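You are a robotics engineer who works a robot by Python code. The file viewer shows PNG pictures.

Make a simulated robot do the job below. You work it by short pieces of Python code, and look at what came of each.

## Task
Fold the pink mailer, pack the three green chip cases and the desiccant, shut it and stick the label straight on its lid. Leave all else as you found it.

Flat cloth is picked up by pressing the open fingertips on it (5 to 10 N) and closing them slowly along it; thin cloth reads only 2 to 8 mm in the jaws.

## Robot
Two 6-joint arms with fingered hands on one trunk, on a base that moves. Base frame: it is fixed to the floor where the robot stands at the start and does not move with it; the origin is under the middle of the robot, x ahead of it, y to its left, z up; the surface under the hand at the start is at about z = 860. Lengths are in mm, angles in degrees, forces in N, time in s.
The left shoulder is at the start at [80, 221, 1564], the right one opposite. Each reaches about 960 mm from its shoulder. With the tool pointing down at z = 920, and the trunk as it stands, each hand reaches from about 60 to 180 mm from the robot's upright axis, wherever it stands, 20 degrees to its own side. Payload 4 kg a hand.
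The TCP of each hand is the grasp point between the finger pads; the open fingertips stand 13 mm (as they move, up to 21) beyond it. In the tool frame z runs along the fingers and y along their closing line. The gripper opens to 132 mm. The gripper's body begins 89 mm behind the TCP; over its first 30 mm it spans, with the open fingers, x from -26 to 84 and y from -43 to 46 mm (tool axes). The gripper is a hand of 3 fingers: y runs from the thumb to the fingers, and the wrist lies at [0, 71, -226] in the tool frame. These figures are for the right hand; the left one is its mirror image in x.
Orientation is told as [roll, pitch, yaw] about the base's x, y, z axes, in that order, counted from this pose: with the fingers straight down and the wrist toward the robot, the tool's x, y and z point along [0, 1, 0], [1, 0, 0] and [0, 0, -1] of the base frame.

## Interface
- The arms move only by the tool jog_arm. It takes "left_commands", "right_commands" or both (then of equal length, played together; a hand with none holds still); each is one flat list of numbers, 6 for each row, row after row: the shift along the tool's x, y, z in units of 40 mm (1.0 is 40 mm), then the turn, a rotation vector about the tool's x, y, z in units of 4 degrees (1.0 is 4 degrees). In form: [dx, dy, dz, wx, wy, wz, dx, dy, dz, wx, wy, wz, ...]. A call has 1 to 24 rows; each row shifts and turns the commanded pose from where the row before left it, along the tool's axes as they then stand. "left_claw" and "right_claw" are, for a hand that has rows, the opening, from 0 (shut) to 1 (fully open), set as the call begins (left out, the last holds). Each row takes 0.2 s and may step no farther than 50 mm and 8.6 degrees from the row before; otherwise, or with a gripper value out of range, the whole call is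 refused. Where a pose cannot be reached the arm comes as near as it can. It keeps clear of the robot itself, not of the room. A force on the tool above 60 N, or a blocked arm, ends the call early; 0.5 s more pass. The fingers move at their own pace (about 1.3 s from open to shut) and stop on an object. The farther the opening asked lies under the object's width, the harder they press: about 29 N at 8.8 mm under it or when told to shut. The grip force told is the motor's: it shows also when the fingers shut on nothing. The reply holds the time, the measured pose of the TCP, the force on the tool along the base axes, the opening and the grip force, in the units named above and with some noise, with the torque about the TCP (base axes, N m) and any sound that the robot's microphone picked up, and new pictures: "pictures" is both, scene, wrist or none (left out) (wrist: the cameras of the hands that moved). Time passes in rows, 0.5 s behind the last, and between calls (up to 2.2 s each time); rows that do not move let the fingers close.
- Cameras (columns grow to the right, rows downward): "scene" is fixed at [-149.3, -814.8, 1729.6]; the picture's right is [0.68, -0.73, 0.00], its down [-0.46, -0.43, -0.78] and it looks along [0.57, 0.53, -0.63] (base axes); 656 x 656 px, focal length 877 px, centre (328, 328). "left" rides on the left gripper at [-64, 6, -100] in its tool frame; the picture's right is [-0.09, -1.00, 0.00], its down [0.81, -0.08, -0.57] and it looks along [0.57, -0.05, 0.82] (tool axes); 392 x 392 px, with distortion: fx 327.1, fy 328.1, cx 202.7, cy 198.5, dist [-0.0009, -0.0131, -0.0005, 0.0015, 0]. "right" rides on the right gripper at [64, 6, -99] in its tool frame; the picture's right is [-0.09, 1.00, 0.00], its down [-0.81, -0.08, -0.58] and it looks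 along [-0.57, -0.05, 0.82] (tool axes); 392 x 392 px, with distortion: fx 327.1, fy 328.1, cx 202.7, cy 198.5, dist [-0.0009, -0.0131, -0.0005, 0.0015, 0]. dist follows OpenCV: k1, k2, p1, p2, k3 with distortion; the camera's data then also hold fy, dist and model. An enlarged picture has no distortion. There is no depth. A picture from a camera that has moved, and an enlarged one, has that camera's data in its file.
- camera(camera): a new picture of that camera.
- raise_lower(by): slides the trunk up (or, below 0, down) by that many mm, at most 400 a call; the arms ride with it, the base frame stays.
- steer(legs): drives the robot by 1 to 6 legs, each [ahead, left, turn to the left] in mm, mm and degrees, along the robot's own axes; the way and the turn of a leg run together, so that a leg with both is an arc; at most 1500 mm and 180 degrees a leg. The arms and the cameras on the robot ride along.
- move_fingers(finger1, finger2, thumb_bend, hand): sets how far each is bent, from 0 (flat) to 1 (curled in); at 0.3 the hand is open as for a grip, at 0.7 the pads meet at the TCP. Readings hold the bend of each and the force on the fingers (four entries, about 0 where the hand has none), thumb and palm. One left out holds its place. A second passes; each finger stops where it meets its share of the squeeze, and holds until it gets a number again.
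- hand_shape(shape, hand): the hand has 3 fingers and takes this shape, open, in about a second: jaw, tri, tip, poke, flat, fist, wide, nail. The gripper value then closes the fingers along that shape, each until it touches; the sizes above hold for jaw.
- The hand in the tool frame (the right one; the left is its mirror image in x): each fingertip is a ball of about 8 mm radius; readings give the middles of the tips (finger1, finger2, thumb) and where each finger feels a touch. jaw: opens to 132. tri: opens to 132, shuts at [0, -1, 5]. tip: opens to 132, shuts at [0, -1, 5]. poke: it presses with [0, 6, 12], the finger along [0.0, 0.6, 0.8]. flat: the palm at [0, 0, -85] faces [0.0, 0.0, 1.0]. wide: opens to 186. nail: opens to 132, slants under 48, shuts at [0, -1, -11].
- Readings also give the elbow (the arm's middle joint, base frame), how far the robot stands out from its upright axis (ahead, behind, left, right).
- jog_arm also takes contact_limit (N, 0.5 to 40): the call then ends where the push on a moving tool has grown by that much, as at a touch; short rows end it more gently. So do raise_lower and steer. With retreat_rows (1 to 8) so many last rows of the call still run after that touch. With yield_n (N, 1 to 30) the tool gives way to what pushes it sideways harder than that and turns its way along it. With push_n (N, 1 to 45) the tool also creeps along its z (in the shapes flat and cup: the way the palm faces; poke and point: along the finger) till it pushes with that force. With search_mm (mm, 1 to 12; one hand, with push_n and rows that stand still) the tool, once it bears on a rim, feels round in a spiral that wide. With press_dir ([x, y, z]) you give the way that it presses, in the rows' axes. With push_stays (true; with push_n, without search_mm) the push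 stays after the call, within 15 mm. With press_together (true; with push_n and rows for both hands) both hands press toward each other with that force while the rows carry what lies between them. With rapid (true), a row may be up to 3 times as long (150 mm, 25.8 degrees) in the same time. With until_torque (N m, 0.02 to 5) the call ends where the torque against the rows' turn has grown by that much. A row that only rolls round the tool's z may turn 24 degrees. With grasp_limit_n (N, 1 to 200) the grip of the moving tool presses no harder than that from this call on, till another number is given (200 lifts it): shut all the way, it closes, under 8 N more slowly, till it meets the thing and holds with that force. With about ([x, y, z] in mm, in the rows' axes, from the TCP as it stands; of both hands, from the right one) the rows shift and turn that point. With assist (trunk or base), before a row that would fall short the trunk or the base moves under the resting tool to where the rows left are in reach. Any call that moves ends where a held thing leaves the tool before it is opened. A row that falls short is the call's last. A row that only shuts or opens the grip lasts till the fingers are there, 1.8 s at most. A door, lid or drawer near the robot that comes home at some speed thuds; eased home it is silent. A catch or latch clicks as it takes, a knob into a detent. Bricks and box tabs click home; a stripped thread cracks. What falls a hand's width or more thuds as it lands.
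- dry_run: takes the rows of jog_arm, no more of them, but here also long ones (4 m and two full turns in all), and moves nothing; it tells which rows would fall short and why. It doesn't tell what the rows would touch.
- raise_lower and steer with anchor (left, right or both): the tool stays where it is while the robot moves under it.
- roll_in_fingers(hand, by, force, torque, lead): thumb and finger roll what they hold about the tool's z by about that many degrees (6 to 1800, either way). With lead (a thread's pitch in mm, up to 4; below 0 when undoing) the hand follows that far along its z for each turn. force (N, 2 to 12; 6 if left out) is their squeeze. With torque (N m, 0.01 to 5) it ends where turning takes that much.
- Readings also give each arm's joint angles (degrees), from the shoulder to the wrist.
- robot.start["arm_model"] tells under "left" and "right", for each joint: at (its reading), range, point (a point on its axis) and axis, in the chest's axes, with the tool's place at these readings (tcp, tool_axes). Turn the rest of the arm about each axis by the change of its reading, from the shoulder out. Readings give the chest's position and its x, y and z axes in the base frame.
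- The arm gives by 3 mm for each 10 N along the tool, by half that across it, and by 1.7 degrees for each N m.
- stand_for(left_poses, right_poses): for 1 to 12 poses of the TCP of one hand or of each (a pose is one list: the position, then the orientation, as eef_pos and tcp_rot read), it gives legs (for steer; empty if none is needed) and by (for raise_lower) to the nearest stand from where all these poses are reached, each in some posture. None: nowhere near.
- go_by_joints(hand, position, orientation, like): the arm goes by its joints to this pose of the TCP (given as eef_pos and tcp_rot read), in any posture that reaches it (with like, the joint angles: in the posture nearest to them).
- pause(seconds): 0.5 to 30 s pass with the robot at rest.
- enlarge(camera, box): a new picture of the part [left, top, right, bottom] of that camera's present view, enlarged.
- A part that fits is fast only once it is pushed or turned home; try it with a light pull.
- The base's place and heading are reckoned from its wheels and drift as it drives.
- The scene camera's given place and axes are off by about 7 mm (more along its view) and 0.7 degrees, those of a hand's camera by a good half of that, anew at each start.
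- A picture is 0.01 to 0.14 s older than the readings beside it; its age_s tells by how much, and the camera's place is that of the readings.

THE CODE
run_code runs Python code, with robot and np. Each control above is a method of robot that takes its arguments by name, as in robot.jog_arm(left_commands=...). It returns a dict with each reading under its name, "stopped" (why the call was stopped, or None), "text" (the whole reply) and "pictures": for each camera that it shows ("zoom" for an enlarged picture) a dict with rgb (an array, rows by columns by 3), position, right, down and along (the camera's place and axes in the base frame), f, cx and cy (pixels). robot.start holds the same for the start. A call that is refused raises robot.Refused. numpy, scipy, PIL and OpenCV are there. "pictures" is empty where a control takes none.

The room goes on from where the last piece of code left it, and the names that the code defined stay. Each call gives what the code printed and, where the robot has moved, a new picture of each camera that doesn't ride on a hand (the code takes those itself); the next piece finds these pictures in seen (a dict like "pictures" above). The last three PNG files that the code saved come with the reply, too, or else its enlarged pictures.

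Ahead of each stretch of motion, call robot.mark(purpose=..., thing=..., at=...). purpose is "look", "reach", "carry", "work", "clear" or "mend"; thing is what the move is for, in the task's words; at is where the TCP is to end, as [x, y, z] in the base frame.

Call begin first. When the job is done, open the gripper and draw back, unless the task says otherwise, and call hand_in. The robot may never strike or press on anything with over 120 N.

Request:
begin()

```text
The code runs in /workdir/runs/start0.
time: 0.0
left_eef_pos: [728.8, 221.8, 1033.3]
left_tcp_rot: [-0.1, -28.6, 0.0]
left_force: [0.3, 0.6, 0.6]
left_torque: [0.04, 0.02, 0.01]
left_grip_width: 131.6
left_finger_force: 0.0
left_shape: jaw
left_bend: [0.3, 0.3, 0.3]
left_finger forces: [0.0, 0.0, 0.0, 0.0, 0.0, 0.0]
left_fingertips: [[-11.0, 74.4, 5.2], [12.2, 73.9, 5.3], [0.3, -74.8, 3.8]]
left_joint angles: [0.0, 36.6, 0.0, 56.8, 0.0, -104.6, 0.0]
left_elbow: [334.0, 220.8, 1283.0]
right_eef_pos: [663.3, -162.7, 1031.5]
right_tcp_rot: [0.0, 0.2, 0.0]
right_force: [-0.4, -0.8, -0.2]
right_torque: [0.04, 0.03, 0.01]
right_grip_width: 131.9
right_finger_force: 0.0
right_shape: jaw
right_bend: [0.3, 0.3, 0.3]
right_finger forces: [0.0, 0.0, 0.0, 0.0, 0.0, 0.1]
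right_fingertips: [[11.9, 73.6, 4.6], [-12.1, 74.0, 5.3], [-0.1, -75.0, 3.8]]
right_joint angles: [-5.0, 55.0, 0.0, 21.1, 3.6, -115.8, 5.4]
right_elbow: [404.9, -191.6, 1379.2]
trunk travel left (down, up): [-817.0, 23.0]
robot x, y, heading: [0.1, -1.8, 0.2]
stands out: [807.0, 290.0, 293.0, 298.0]
chest position: [6.5, 0.7, 1565.2]
chest axes: [[1.0, 0.0, -0.0039], [0.0, 1.0, -0.0002], [0.0039, 0.0002, 1.0]]
at 0 s; pictures: scene
```

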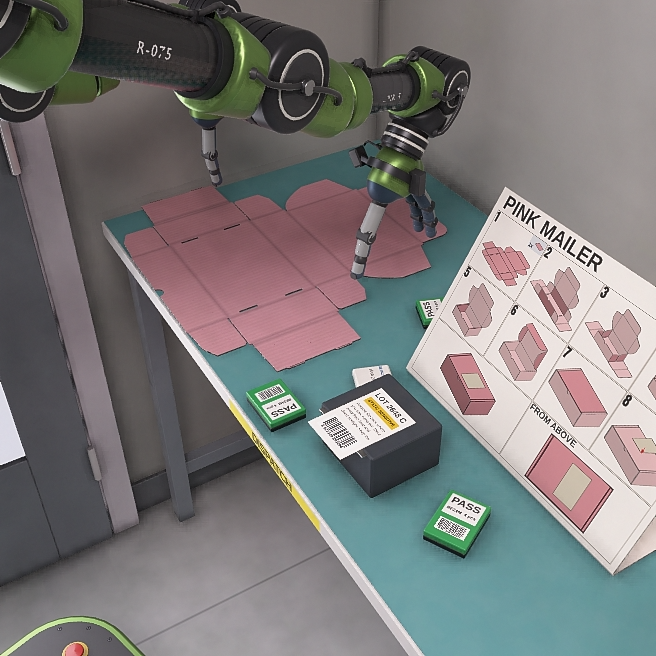

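```python
import json
print({k:(v if k not in('pictures','text') else '') for k,v in robot.start.items()})
from PIL import Image
def save(p,name,scale=1):
    im=Image.fromarray(np.asarray(p['rgb']).astype(np.uint8))
    if scale!=1: im=im.resize((int(im.width*scale),int(im.height*scale)),Image.LANCZOS)
    im.save(name)
r=robot.enlarge(camera='scene',box=[400,180,656,436]); save(r['pictures']['zoom'],'a.png')
print({k:v for k,v in r['pictures']['zoom'].items() if k!='rgb'}, r['pictures']['zoom']['rgb'].shape)
r=robot.enlarge(camera='scene',box=[430,360,656,586]); save(r['pictures']['zoom'],'b.png')
r=robot.enlarge(camera='scene',box=[110,130,450,470]); save(r['pictures']['zoom'],'c.png')
```

```text
{'stopped': None, 'text': '', 'time': 0.0, 'left_eef_pos': [728.8, 221.8, 1033.3], 'left_tcp_rot': [-0.1, -28.6, 0.0], 'left_force': [0.3, 0.6, 0.6], 'left_torque': [0.04, 0.02, 0.01], 'left_grip_width': 131.6, 'left_finger_force': 0.0, 'left_shape': 'jaw', 'left_bend': [0.3, 0.3, 0.3], 'left_finger forces': [0.0, 0.0, 0.0, 0.0, 0.0, 0.0], 'left_fingertips': [[-11.0, 74.4, 5.2], [12.2, 73.9, 5.3], [0.3, -74.8, 3.8]], 'left_joint angles': [0.0, 36.6, 0.0, 56.8, 0.0, -104.6, 0.0], 'left_elbow': [334.0, 220.8, 1283.0], 'right_eef_pos': [663.3, -162.7, 1031.5], 'right_tcp_rot': [0.0, 0.2, 0.0], 'right_force': [-0.4, -0.8, -0.2], 'right_torque': [0.04, 0.03, 0.01], 'right_grip_width': 131.9, 'right_finger_force': 0.0, 'right_shape': 'jaw', 'right_bend': [0.3, 0.3, 0.3], 'right_finger forces': [0.0, 0.0, 0.0, 0.0, 0.0, 0.1], 'right_fingertips': [[11.9, 73.6, 4.6], [-12.1, 74.0, 5.3], [-0.1, -75.0, 3.8]], 'right_joint angles': [-5.0, 55.0, 0.0, 21.1, 3.6, -115.8, 5.4], 'right_elbow': [404.9, -191.6, 1379.2], 'trunk travel left (down, up)': [-817.0, 23.0], 'robot x, y, heading': [0.1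, -1.8, 0.2], 'stands out': [807.0, 290.0, 293.0, 298.0], 'chest position': [6.5, 0.7, 1565.2], 'chest axes': [[1.0, 0.0, -0.0039], [0.0, 1.0, -0.0002], [0.0039, 0.0002, 1.0]], 'pictures': '', 'arm_model': {'left': {'at': [0.0, 36.62, 0.0, 56.76, 0.0, -104.58, -0.01], 'range': [[-107.0, 107.0], [-66.0, 124.0], [0.0, 0.0], [2.0, 147.0], [-164.0, 164.0], [-115.0, 115.0], [-172.0, 172.0]], 'point': [[73.5, 220.5, 104.1], [73.9, 220.6, 0.5], [141.4, 220.6, -89.6], [329.1, 220.6, -276.9], [440.7, 220.6, -307.9], [672.8, 220.6, -293.3], [659.5, 220.6, -362.0]], 'axis': [[-0.0039, -0.0002, 1.0], [0.0, -1.0, -0.0002], [0.0, 0.0, 0.0], [0.0, -1.0, -0.0002], [-0.998, 0.0, -0.0629], [0.0, -1.0, -0.0002], [0.1903, -0.0002, 0.9817]], 'slides': [False, False, False, False, False, False, False], 'tcp': [720.5, 220.6, -524.8], 'tool_axes': [[0.0001, 1.0, 0.0002], [0.8744, -0.0002, 0.4853], [0.4853, 0.0001, -0.8744]]}, 'right': {'at': [-5.04, 55.0, 0.0, 21.06, 3.58, -115.78, 5.44], 'range': [[-107.0, 107.0], [-66.0, 124.0], [0.0, 0.0], [2.0, 147.0], [-164.0, 164.0], [-115.0, 115.0], [-172.0, 172.0]], 'point': [[73.5, -221.1, 104.0], [73.9, -221.1, 0.4], [166.0, -213.0, -63.8], [402.3, -192.1, -182.3], [499.2, -183.6, -245.2], [724.3, -163.7, -300.3], [679.6, -163.7, -354.2]], 'axis': [[0.0039, 0.0002, -1.0], [0.0879, -0.9961, 0.0002], [0.0, 0.0, 0.0], [0.0879, -0.9961, 0.0002], [0.9677, 0.0854, -0.2372], [0.073, -0.9955, -0.0606], [-0.6381, 0.0, -0.7699]], 'slides': [False, False, False, False, False, False, False], 'tcp': [654.9, -163.7, -526.4], 'tool_axes': [[0.0, 1.0, 0.0], [1.0, 0.0, 0.0061], [0.0061, 0.0, -1.0]]}}}
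{'position': array([-149.3, -814.8, 1729.6]), 'right': array([ 0.6803, -0.7329,  0.    ]), 'down': array([-0.4612, -0.4281, -0.7772]), 'along': array([ 0.5696,  0.5287, -0.6293]), 'f': 2246.8, 'cx': -184.5, 'cy': 379.2, 'age_s': 0.121} (656, 656, 3)
at 0 s; pictures: a.png, b.png, c.png
```

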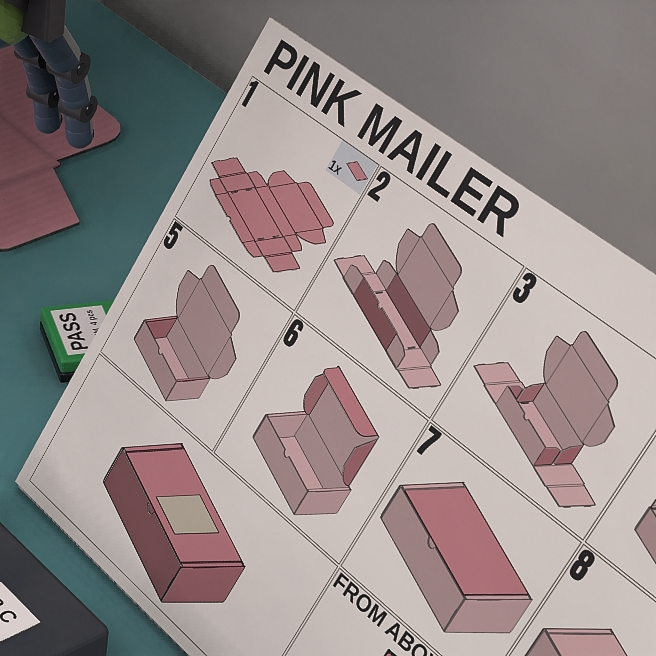

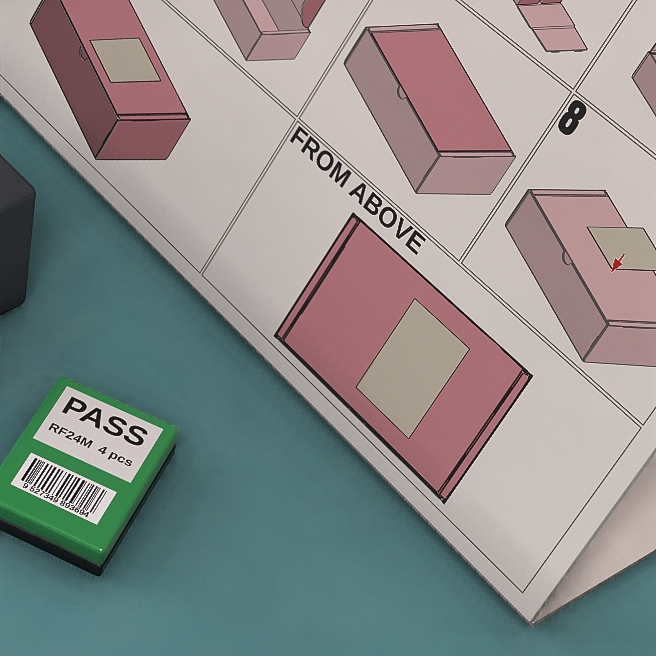

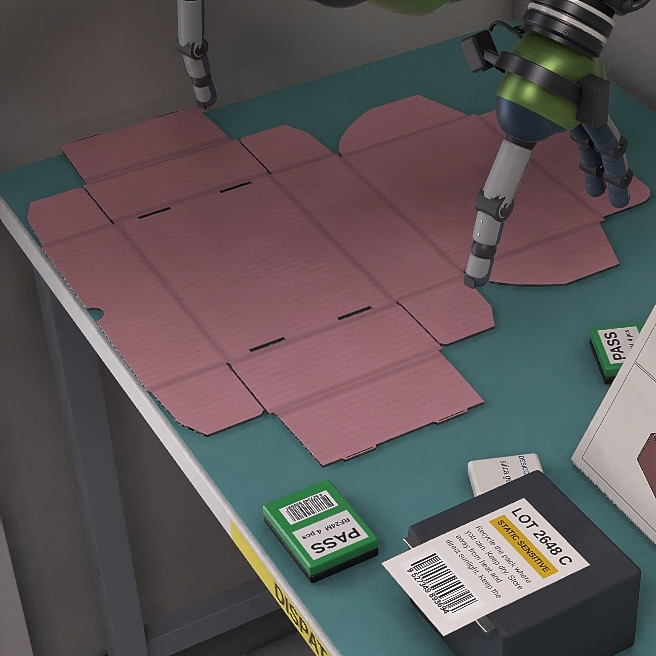

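```python
P0={}
for c in ['left','right','scene']:
    r=robot.camera(camera=c); P0[c]=r['pictures'][c]
    print(c,{k:v for k,v in P0[c].items() if k!='rgb'})
save(P0['left'],'a.png',2); save(P0['right'],'b.png',2); save(P0['scene'],'c.png',2)
```

```text
left {'position': array([ 686.6,  156.6, 1122.2]), 'right': array([-0.8739, -0.0938, -0.4771]), 'down': array([-0.3438,  0.813 ,  0.4698]), 'along': array([ 0.3438,  0.5746, -0.7428]), 'f': 327.1, 'cx': 202.7, 'cy': 198.5, 'fy': 328.1, 'dist': array([-0.0009, -0.0131, -0.0005,  0.0015,  0.    ]), 'model': 'radial', 'age_s': 0.021}
right {'position': array([ 669.9,  -99.8, 1131.1]), 'right': array([ 0.9957, -0.0926, -0.0019]), 'down': array([-0.0746, -0.8139,  0.5762]), 'along': array([-0.0549, -0.5736, -0.8173]), 'f': 327.1, 'cx': 202.7, 'cy': 198.5, 'fy': 328.1, 'dist': array([-0.0009, -0.0131, -0.0005,  0.0015,  0.    ]), 'model': 'radial', 'age_s': 0.037}
scene {'position': array([-149.3, -814.8, 1729.6]), 'right': array([ 0.6803, -0.7329,  0.    ]), 'down': array([-0.4612, -0.4281, -0.7772]), 'along': array([ 0.5696,  0.5287, -0.6293]), 'f': 876.8, 'cx': 328.0, 'cy': 328.0, 'age_s': 0.121}
at 0 s; pictures: a.png, b.png, c.png
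```

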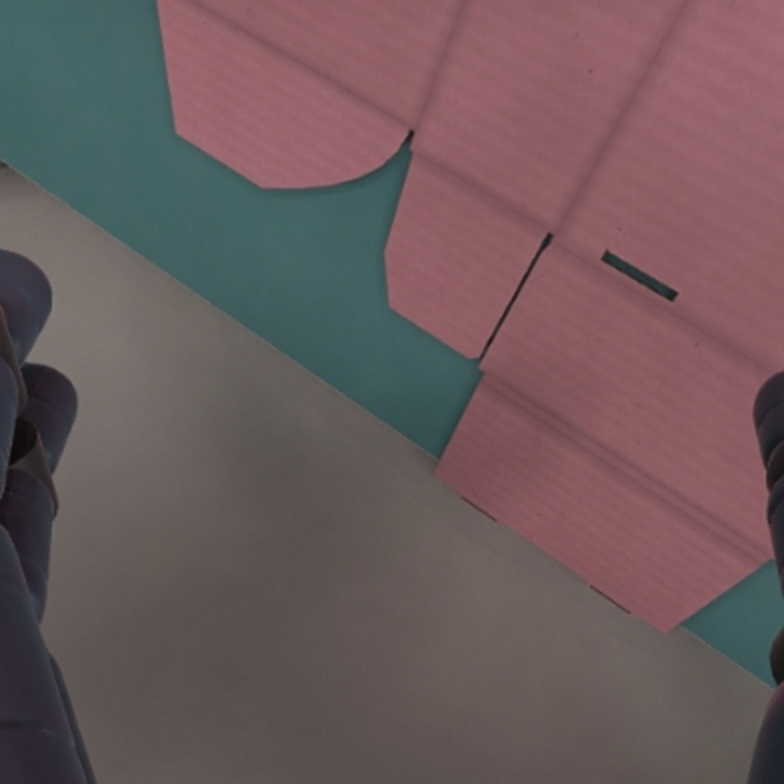

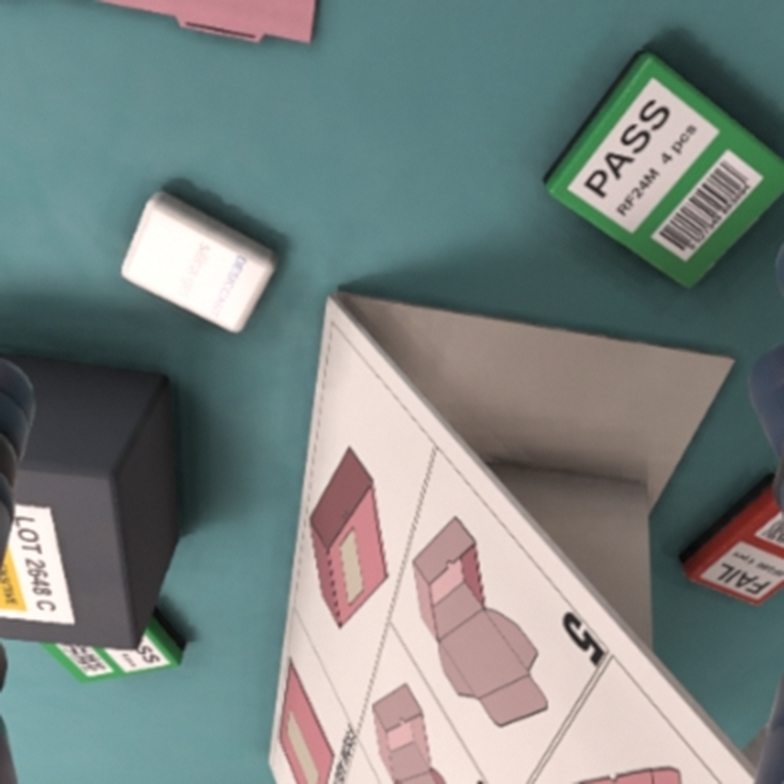

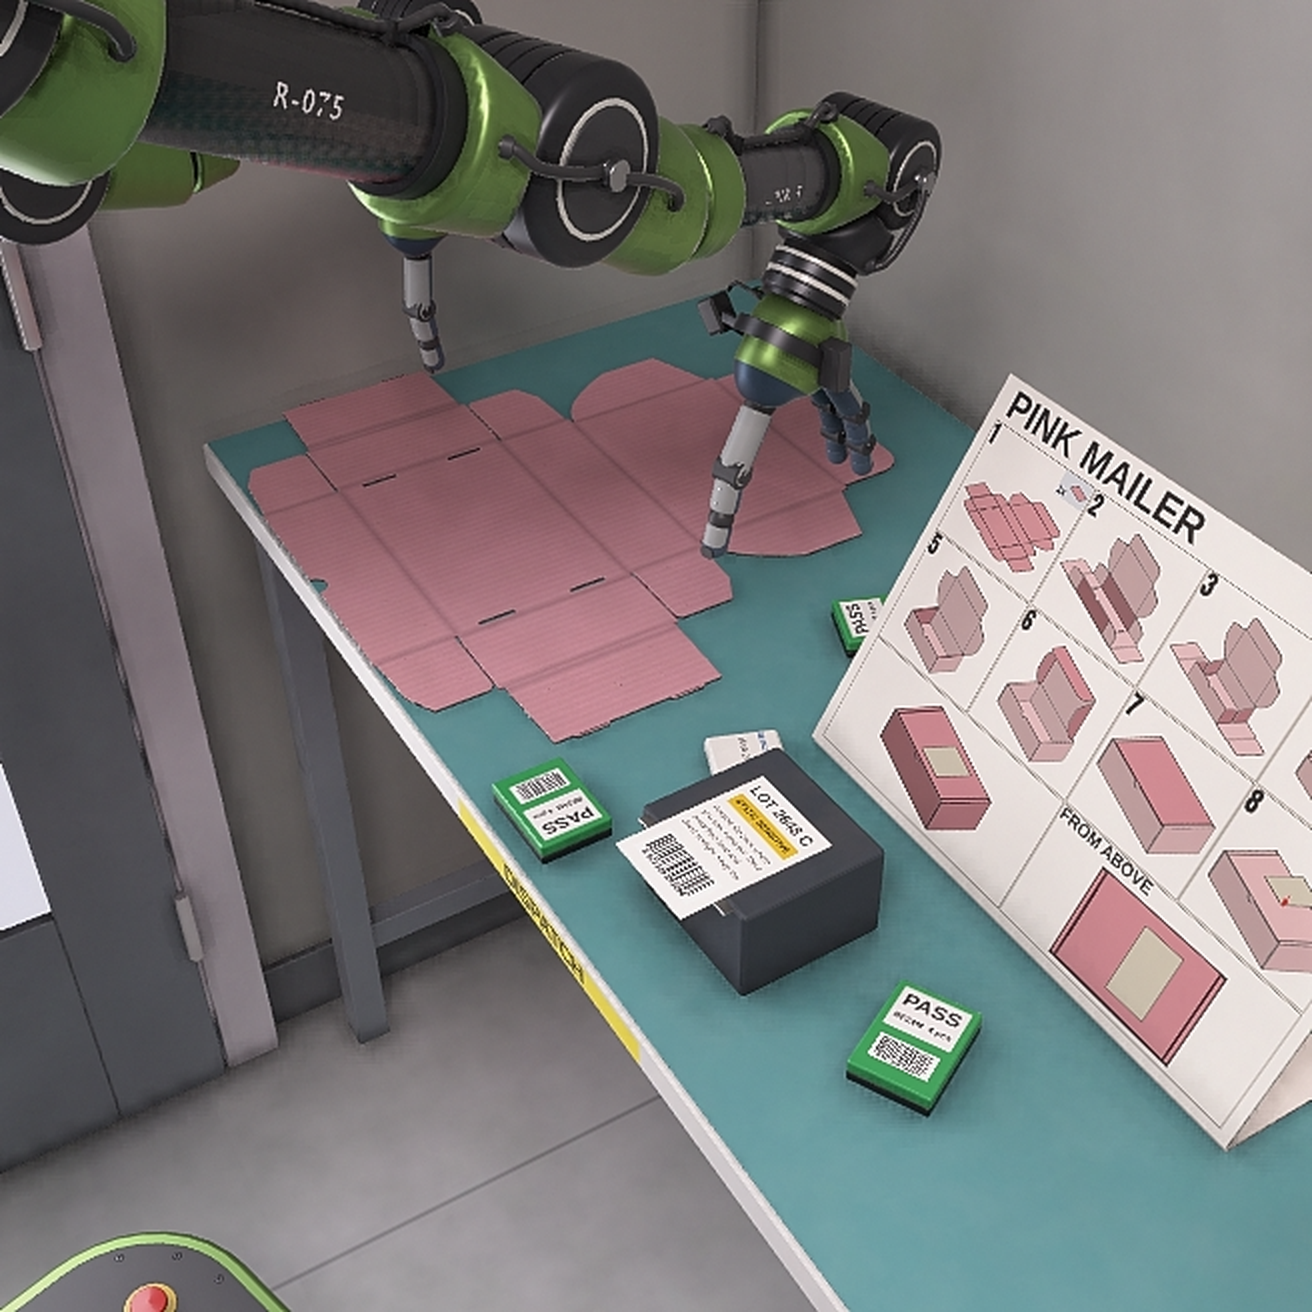

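```python
import cv2
def proj(p,X):
    X=np.asarray(X,float); d=X-np.asarray(p['position'])
    R=np.array([p['right'],p['down'],p['along']],float)
    c=d@R.T
    x=c[...,0]/c[...,2]; y=c[...,1]/c[...,2]
    if 'dist' in p and p.get('dist') is not None:
        k1,k2,p1,p2,k3=p['dist']; r2=x*x+y*y; r2c=np.minimum(r2,2)
        f=1+k1*r2c+k2*r2c**2+k3*r2c**3
        x,y=x*f+2*p1*x*y+p2*(r2+2*x*x), y*f+p1*(r2+2*y*y)+2*p2*x*y
    u=p['f']*x+p['cx']; v=p.get('fy',p['f'])*y+p['cy']
    u=np.where(c[...,2]>1,u,-1e4)
    return np.stack([u,v],-1)
def ray(p,u,v):
    x=(u-p['cx'])/p['f']; y=(v-p['cy'])/p.get('fy',p['f'])
    if 'dist' in p and p.get('dist') is not None:
        K=np.array([[p['f'],0,p['cx']],[0,p.get('fy',p['f']),p['cy']],[0,0,1]])
        x,y=cv2.undistortPoints(np.array([[[u,v]]],float),K,np.array(p['dist'],float))[0,0]
    d=x*np.asarray(p['right'])+y*np.asarray(p['down'])+np.asarray(p['along'])
    return np.asarray(p['position'],float),d/np.linalg.norm(d)
def bp(p,u,v,z):
    o,d=ray(p,u,v); return o+d*(z-o[2])/d[2]
from PIL import ImageDraw
def top(p,z,x0,x1,y0,y1,s=2,name=None,grid=50):
    # image: up=+x, left=+y
    xs=x1-(np.arange(int((x1-x0)*s))+.5)/s; ys=y1-(np.arange(int((y1-y0)*s))+.5)/s
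    X,Y=np.meshgrid(xs,ys,indexing='ij'); Q=np.stack([X,Y,np.full_like(X,z)],-1)
    uv=proj(p,Q).astype(np.float32)-0.5
    im=cv2.remap(np.asarray(p['rgb']).astype(np.uint8),uv[...,0],uv[...,1],cv2.INTER_CUBIC)
    I=Image.fromarray(im)
    if grid:
        D=ImageDraw.Draw(I,'RGBA')
        for x in np.arange(np.ceil(x0/grid)*grid,x1,grid):
            D.line([(0,(x1-x)*s),(I.width,(x1-x)*s)],fill=(255,255,0,70)); D.text((2,(x1-x)*s),str(int(x)),fill=(255,255,0,255))
        for y in np.arange(np.ceil(y0/grid)*grid,y1,grid):
            D.line([((y1-y)*s,0),((y1-y)*s,I.height)],fill=(255,255,0,70)); D.text(((y1-y)*s+2,2),str(int(y)),fill=(255,255,0,255))
    if name: I.save(name)
    return I
top(P0['scene'],860,300,1100,-700,550,1.1,'a.png')
z=robot.enlarge(camera='scene',box=[100,120,460,480])['pictures']['zoom']
top(z,862,380,1000,-150,500,2,'b.png')
```

```text
at 0 s; pictures: a.png, b.png
```

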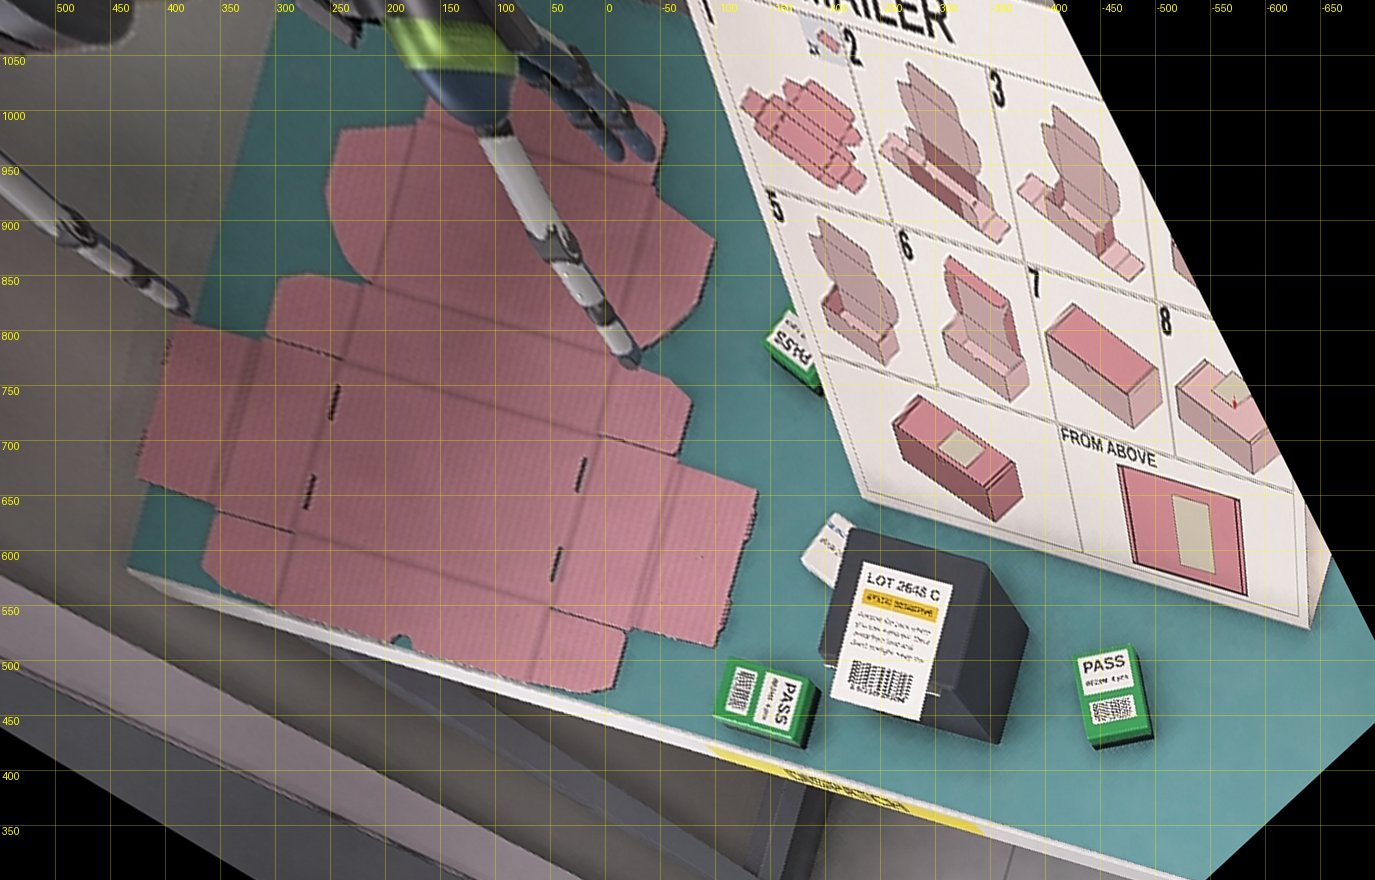

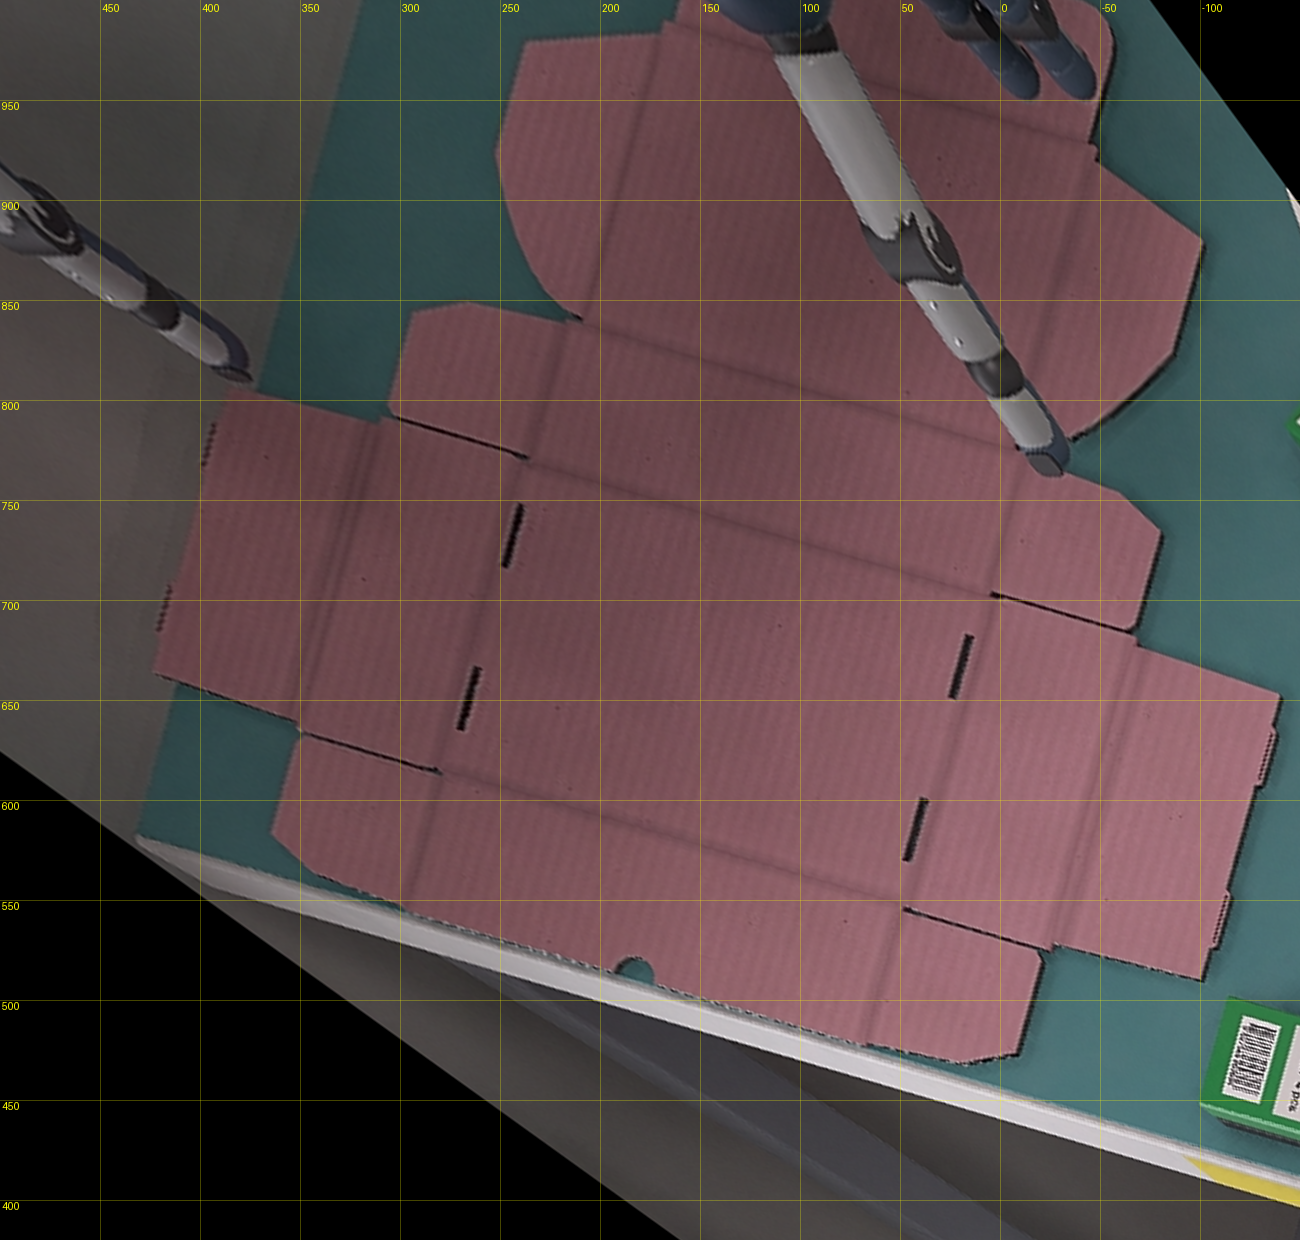

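```python
def zoom(cam,box,name=None,scale=1):
    p=robot.enlarge(camera=cam,box=[int(b) for b in box])['pictures']['zoom']
    if name: save(p,name,scale)
    return p
Z1=zoom('scene',[235,270,375,410],'a.png',1.5)
Z2=zoom('scene',[100,170,240,310],'b.png',1.5)
Z3=zoom('scene',[320,170,460,310],'c.png',1.5)
for uv in [(275,1050),(355,1020),(0,1170),(228,1068),(360,1040),(388,1030)]:
    print(uv,bp(P0['scene'],uv[0]/2,uv[1]/2,0).round())
```

```text
(275, 1050) [535. 458.   0.]
(355, 1020) [632. 423.   0.]
(0, 1170) [214. 552.   0.]
(228, 1068) [480. 478.   0.]
(360, 1040) [616. 394.   0.]
(388, 1030) [650. 380.   0.]
at 0 s; pictures: a.png, b.png, c.png
```

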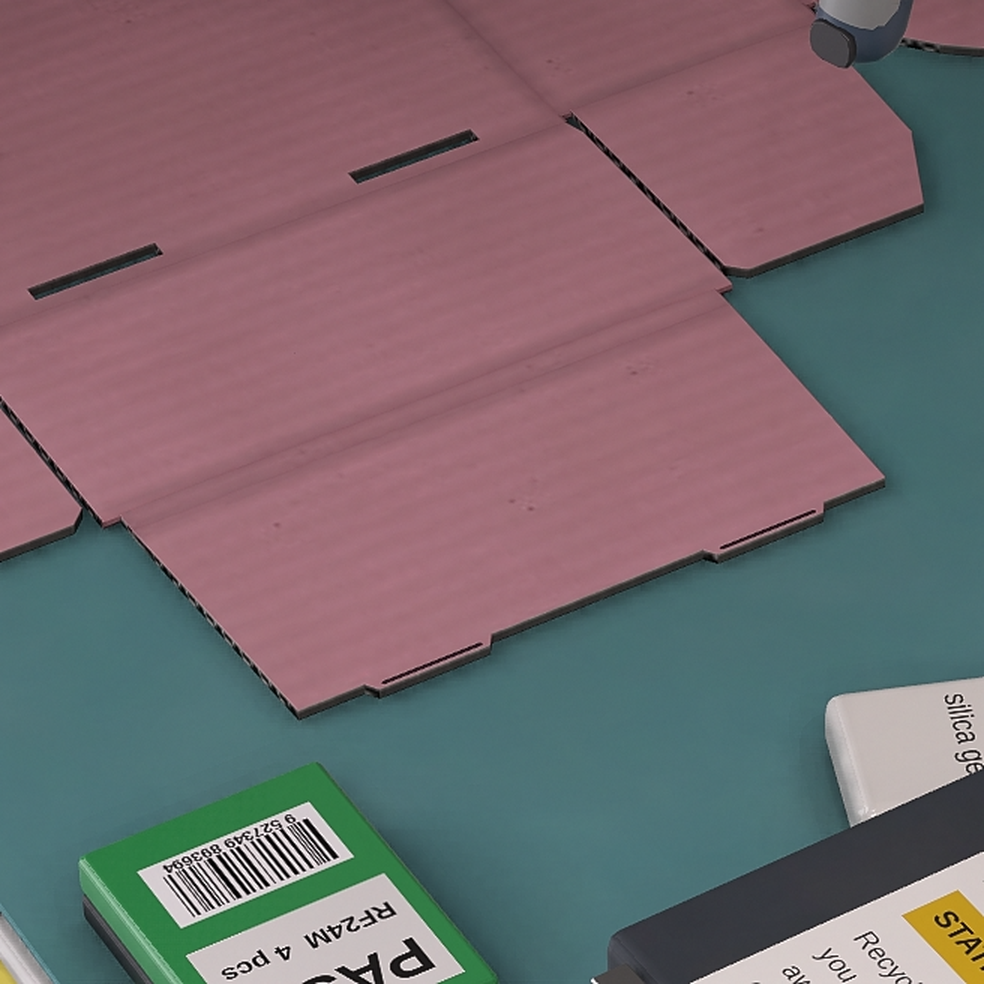

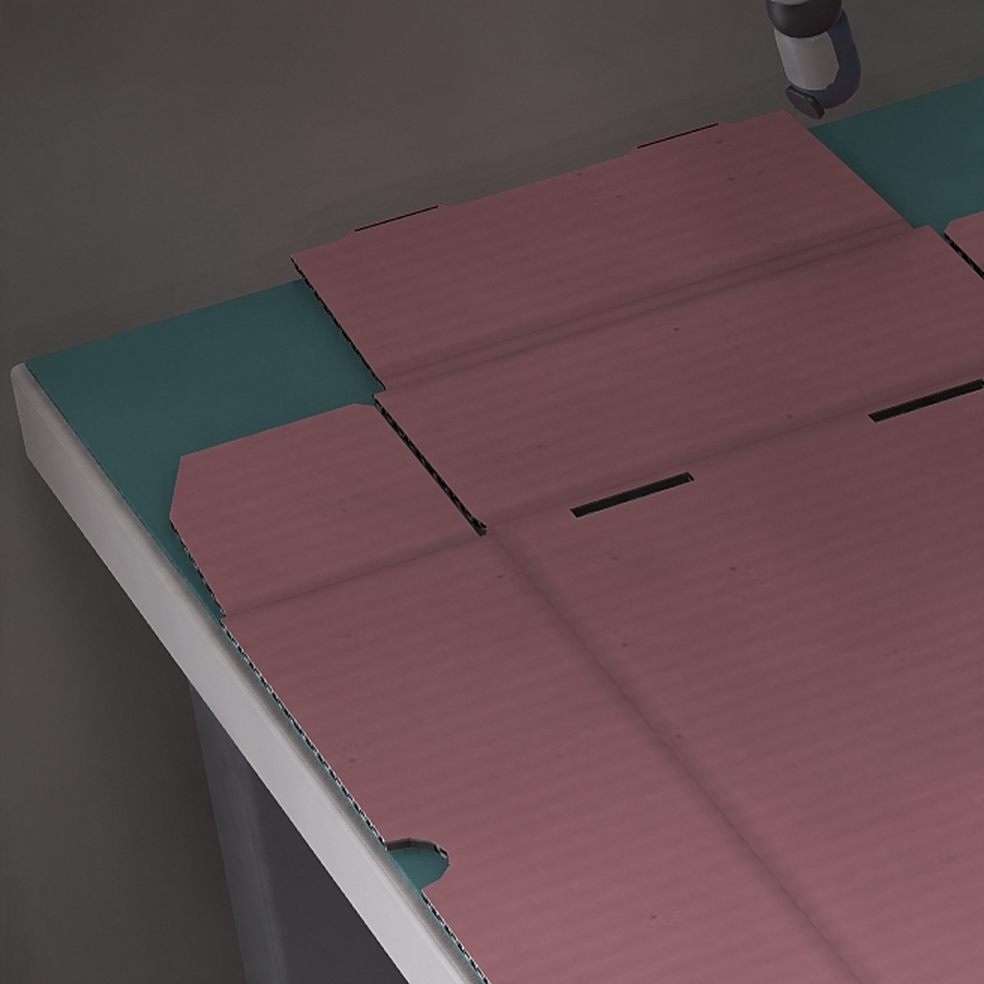

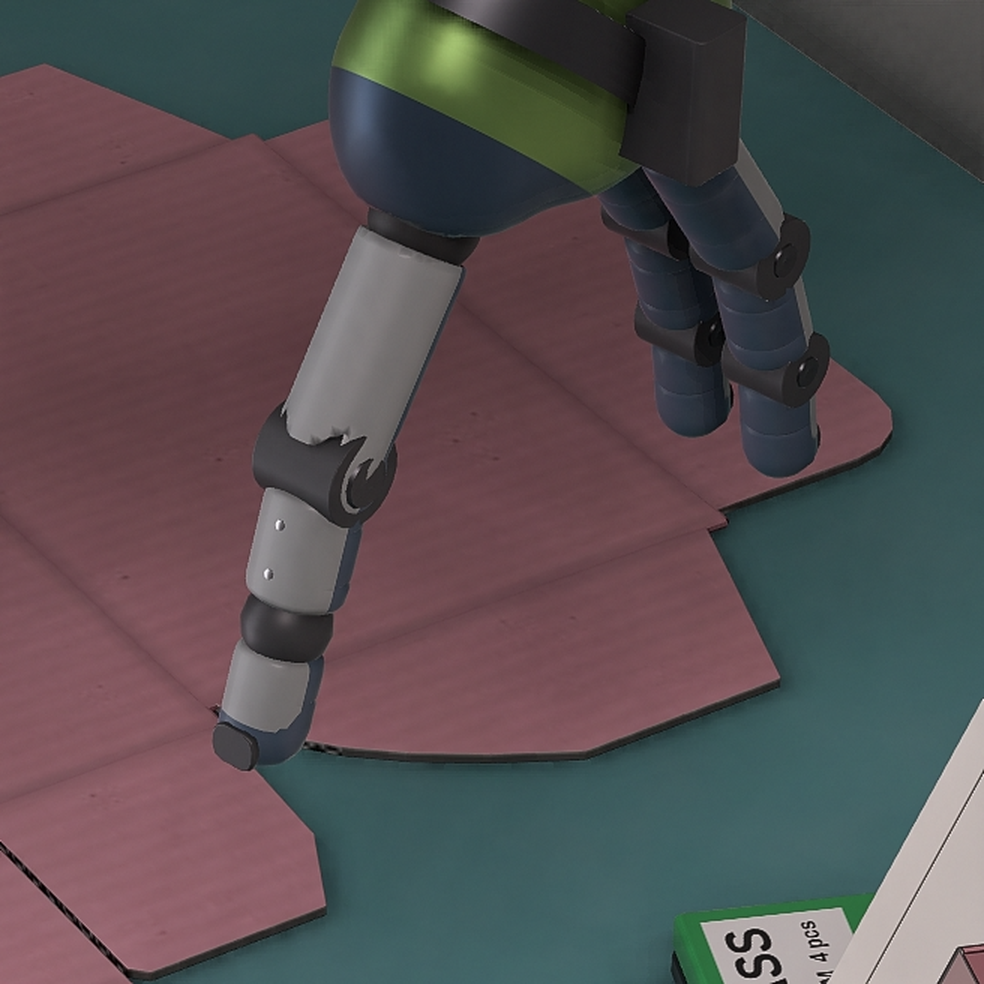

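```python
import time,os
print(os.cpu_count())
from scipy.spatial.transform import Rotation as Rot, Slerp
from scipy.optimize import least_squares
np.set_printoptions(suppress=True,precision=2,linewidth=160)
R0=np.array([[0,1,0],[1,0,0],[0,0,-1]],float).T
def rpy2R(rpy): return Rot.from_euler('xyz',rpy,degrees=True).as_matrix()@R0
def R2rpy(R): return Rot.from_matrix(R@R0.T).as_euler('xyz',degrees=True)
def rot(ax,deg):
    ax={'x':[1,0,0],'y':[0,1,0],'z':[0,0,1]}.get(ax,ax) if isinstance(ax,str) else ax
    ax=np.asarray(ax,float); return Rot.from_rotvec(ax/np.linalg.norm(ax)*np.radians(deg)).as_matrix()
def pose(r,h): return np.array(r[h+'_eef_pos'],float), rpy2R(r[h+'_tcp_rot'])
def tips(r,h):
    p,R=pose(r,h); return p+np.array(r[h+'_fingertips'])@R.T
S=robot.start
for h in ['left','right']: print(h,tips(S,h),proj(P0['scene'],tips(S,h)))
def mont(ims,name,cols=None):
    ims=[i if isinstance(i,Image.Image) else Image.fromarray(np.asarray(i['rgb']).astype(np.uint8)) for i in ims]
    cols=cols or len(ims); w=max(i.width for i in ims); hh=max(i.height for i in ims); rows=(len(ims)+cols-1)//cols
    M=Image.new('RGB',(w*cols,hh*rows))
    for k,i in enumerate(ims): M.paste(i,((k%cols)*w,(k//cols)*hh))
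    M.save(name)
def toim(p,s=1):
    im=Image.fromarray(np.asarray(p['rgb']).astype(np.uint8))
    return im.resize((int(im.width*s),int(im.height*s)),Image.LANCZOS) if s!=1 else im
def circ(im,p,X,r,s=1,col=(255,255,0)):
    D=ImageDraw.Draw(im)
    for x in np.atleast_2d(X):
        uv=proj(p,x)*s; rr=r*p['f']*s/((x-p['position'])@p['along'])
        D.ellipse([uv[0]-rr,uv[1]-rr,uv[0]+rr,uv[1]+rr],outline=col)
    return im
ZA=zoom('scene',[330,230,390,290]); ZB=zoom('scene',[395,190,455,250]); ZC=zoom('scene',[185,140,245,200]); ZD=zoom('scene',[330,40,480,290])
allt=np.vstack([tips(S,'left'),tips(S,'right')])
mont([circ(toim(z),z,allt,8) for z in (ZA,ZB,ZC,ZD)],'a.png',2)
print(bp(P0['scene'],80,620,250),bp(P0['scene'],0,648,250),bp(P0['scene'],140,655,250))
```

```text
2
left [[ 796.6   210.79 1064.37]
 [ 796.23  233.99 1064.  ]
 [ 664.95  222.09  994.16]] [[264.76 118.52]
 [255.27 114.73]
 [205.53 180.66]]
right [[ 736.88 -150.8  1026.64]
 [ 737.28 -174.8  1025.94]
 [ 588.29 -162.8  1027.96]] [[406.5  228.97]
 [419.41 235.29]
 [345.39 274.23]]
[223.19 173.84 250.  ] [ 88.59 233.18 250.  ] [255.92  32.22 250.  ]
at 0 s; pictures: a.png
```

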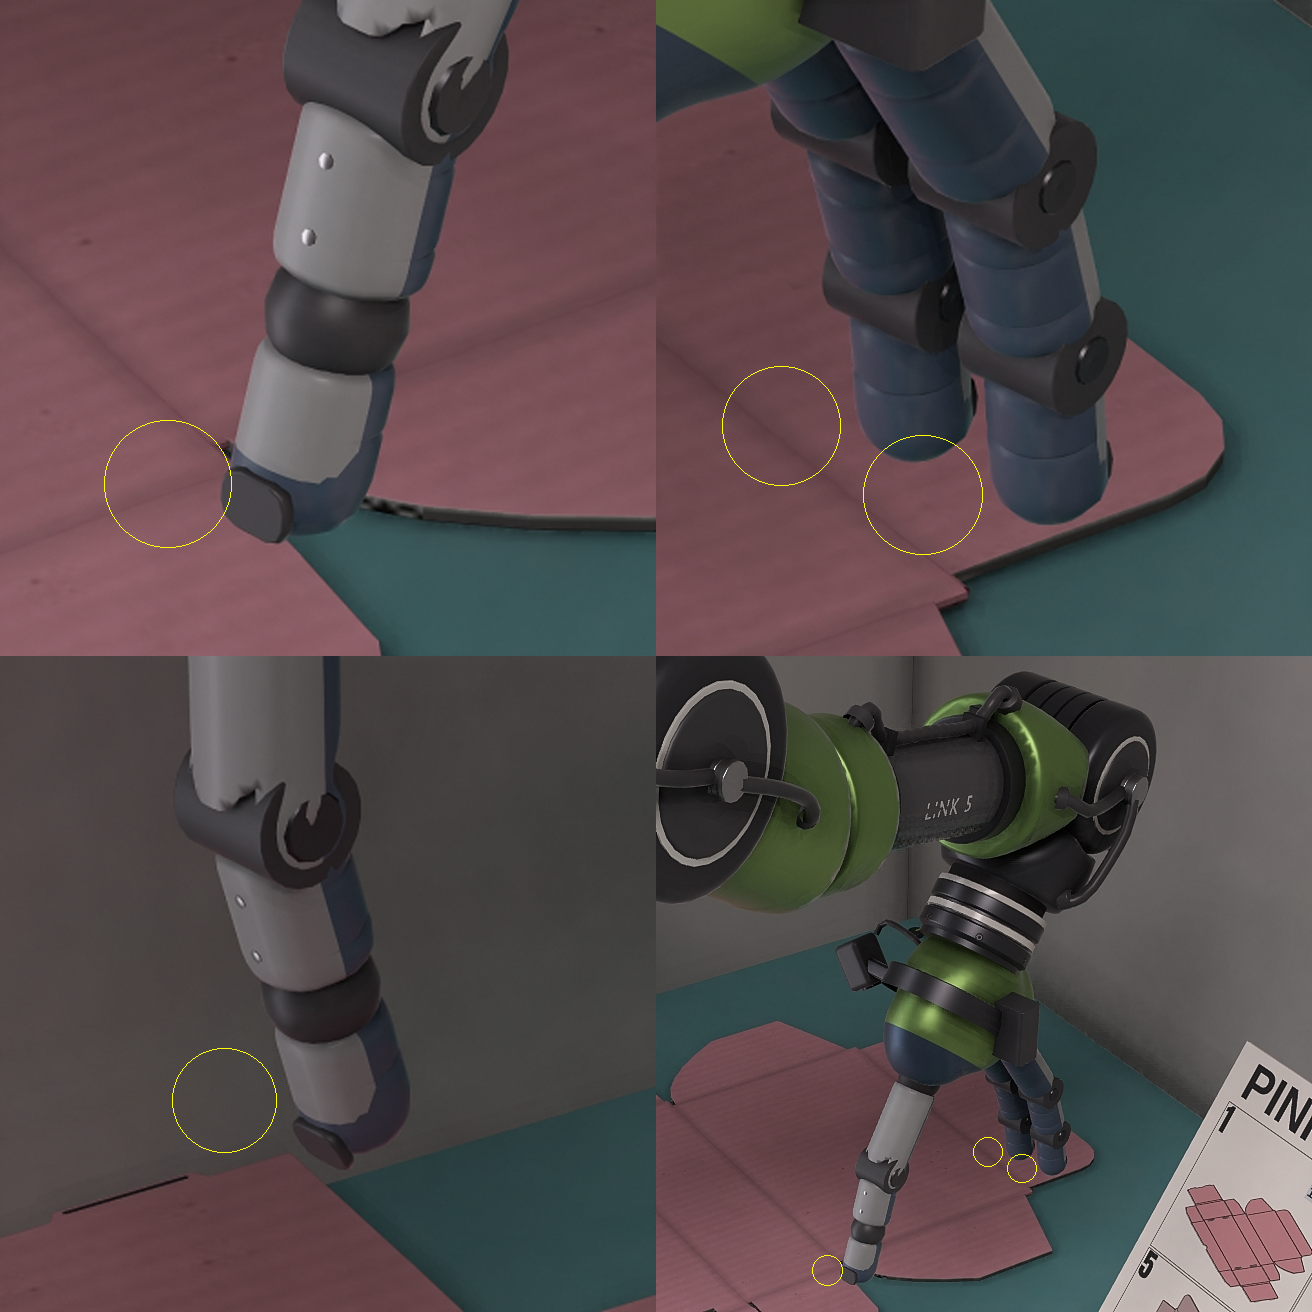

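```python
CAL={'scene':np.zeros(6),'left':np.zeros(6),'right':np.zeros(6)}
def cal(p,cam,x=None):
    x=CAL[cam] if x is None else x
    q=dict(p); A=np.array([p['right'],p['down'],p['along']],float).T
    U,_,Vt=np.linalg.svd(A); A=U@Vt
    q['position']=np.asarray(p['position'],float)+A@x[:3]
    B=A@Rot.from_rotvec(np.radians(x[3:])).as_matrix()
    q['right'],q['down'],q['along']=B.T
    return q
tl,tr=tips(S,'left'),tips(S,'right')
OBS_TIP=[(ZA,tr[2],(300,470)),(ZB,tr[0],(259,402)),(ZB,tr[1],(392,464)),(ZC,tl[2],(354,444))]
def res(x):
    r=[]
    for z,X,uv in OBS_TIP:
        q=cal(z,'scene',x); r+=list((proj(q,X)-uv)/z['f']*np.linalg.norm(X-q['position'])/1.0)
    return np.r_[r,x[:3]/[5,5,8],x[3:]/0.5]
s=least_squares(res,np.zeros(6)); print(s.x,res(s.x)); CAL['scene']=s.x
ZM=zoom('scene',[110,160,450,400])
print(ZM['rgb'].shape)
a=top(cal(ZM,'scene'),863,450,1050,-200,450,1.5)
b=top(P0['left'],863,450,1050,-200,450,1.5); c=top(P0['right'],863,450,1050,-200,450,1.5)
bc=Image.fromarray(np.maximum(np.array(b),np.array(c)))
Image.blend(a,bc,0.5).save('a.png')
```

```text
[-1.42  0.51 -2.28 -0.08 -0.76  0.43] [ 0.2  -0.62 -0.6   0.04  0.61  0.84 -0.27 -0.25 -0.28  0.1  -0.29 -0.16 -1.52  0.86]
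(656, 656, 3)
at 0 s; pictures: a.png
```

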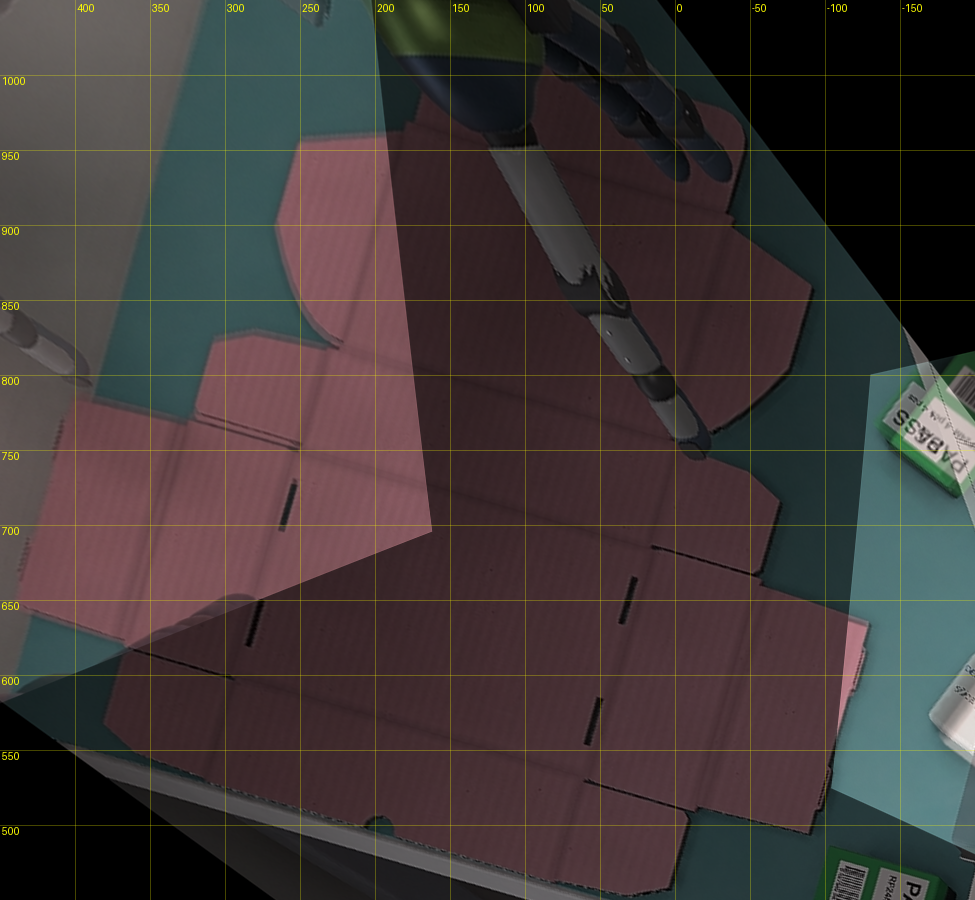

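```python
def planeview(ps,O,e1,e2,r1,r2,s=2,grid=20,name=None,lab=1):
    # image x = e1 coordinate (increasing to right), image y = -e2
    O,e1,e2=[np.asarray(t,float) for t in (O,e1,e2)]
    c1=r1[0]+(np.arange(int((r1[1]-r1[0])*s))+.5)/s; c2=r2[1]-(np.arange(int((r2[1]-r2[0])*s))+.5)/s
    C2,C1=np.meshgrid(c2,c1,indexing='ij'); Q=O+C1[...,None]*e1+C2[...,None]*e2
    out=np.zeros(Q.shape,np.uint8)
    for p in (ps if isinstance(ps,list) else [ps]):
        uv=proj(p,Q).astype(np.float32)-0.5; H,W=p['rgb'].shape[:2]
        im=cv2.remap(np.asarray(p['rgb']).astype(np.uint8),uv[...,0],uv[...,1],cv2.INTER_CUBIC)
        m=(uv[...,0]>1)&(uv[...,0]<W-2)&(uv[...,1]>1)&(uv[...,1]<H-2); out[m]=im[m]
    I=Image.fromarray(out)
    if grid:
        D=ImageDraw.Draw(I,'RGBA')
        for k in np.arange(np.ceil(r1[0]/grid)*grid,r1[1],grid):
            D.line([((k-r1[0])*s,0),((k-r1[0])*s,I.height)],fill=(255,255,0,45)); D.text(((k-r1[0])*s+2,2),str(int(k*lab)),fill=(255,255,0,255))
        for k in np.arange(np.ceil(r2[0]/grid)*grid,r2[1],grid):
            D.line([(0,(r2[1]-k)*s),(I.width,(r2[1]-k)*s)],fill=(255,255,0,45)); D.text((2,(r2[1]-k)*s),str(int(k)),fill=(255,255,0,255))
    if name: I.save(name)
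    return I
tiles=[zoom('scene',[x,y,x+120,y+120]) for x in (105,220,335) for y in (160,270)]
T0=[cal(t,'scene') for t in tiles]
yaw=-16.2; ea=rot('z',yaw)@[1,0,0]; eb=rot('z',yaw)@[0,1,0]
O=np.array([641,154,863.])
planeview(T0,O,-eb,ea,(-300,0),(-170,400),2.5,name='a.png',lab=-1)
planeview(T0,O,-eb,ea,(0,300),(-170,400),2.5,name='b.png',lab=-1)
```

```text
at 0 s; pictures: a.png, b.png
```

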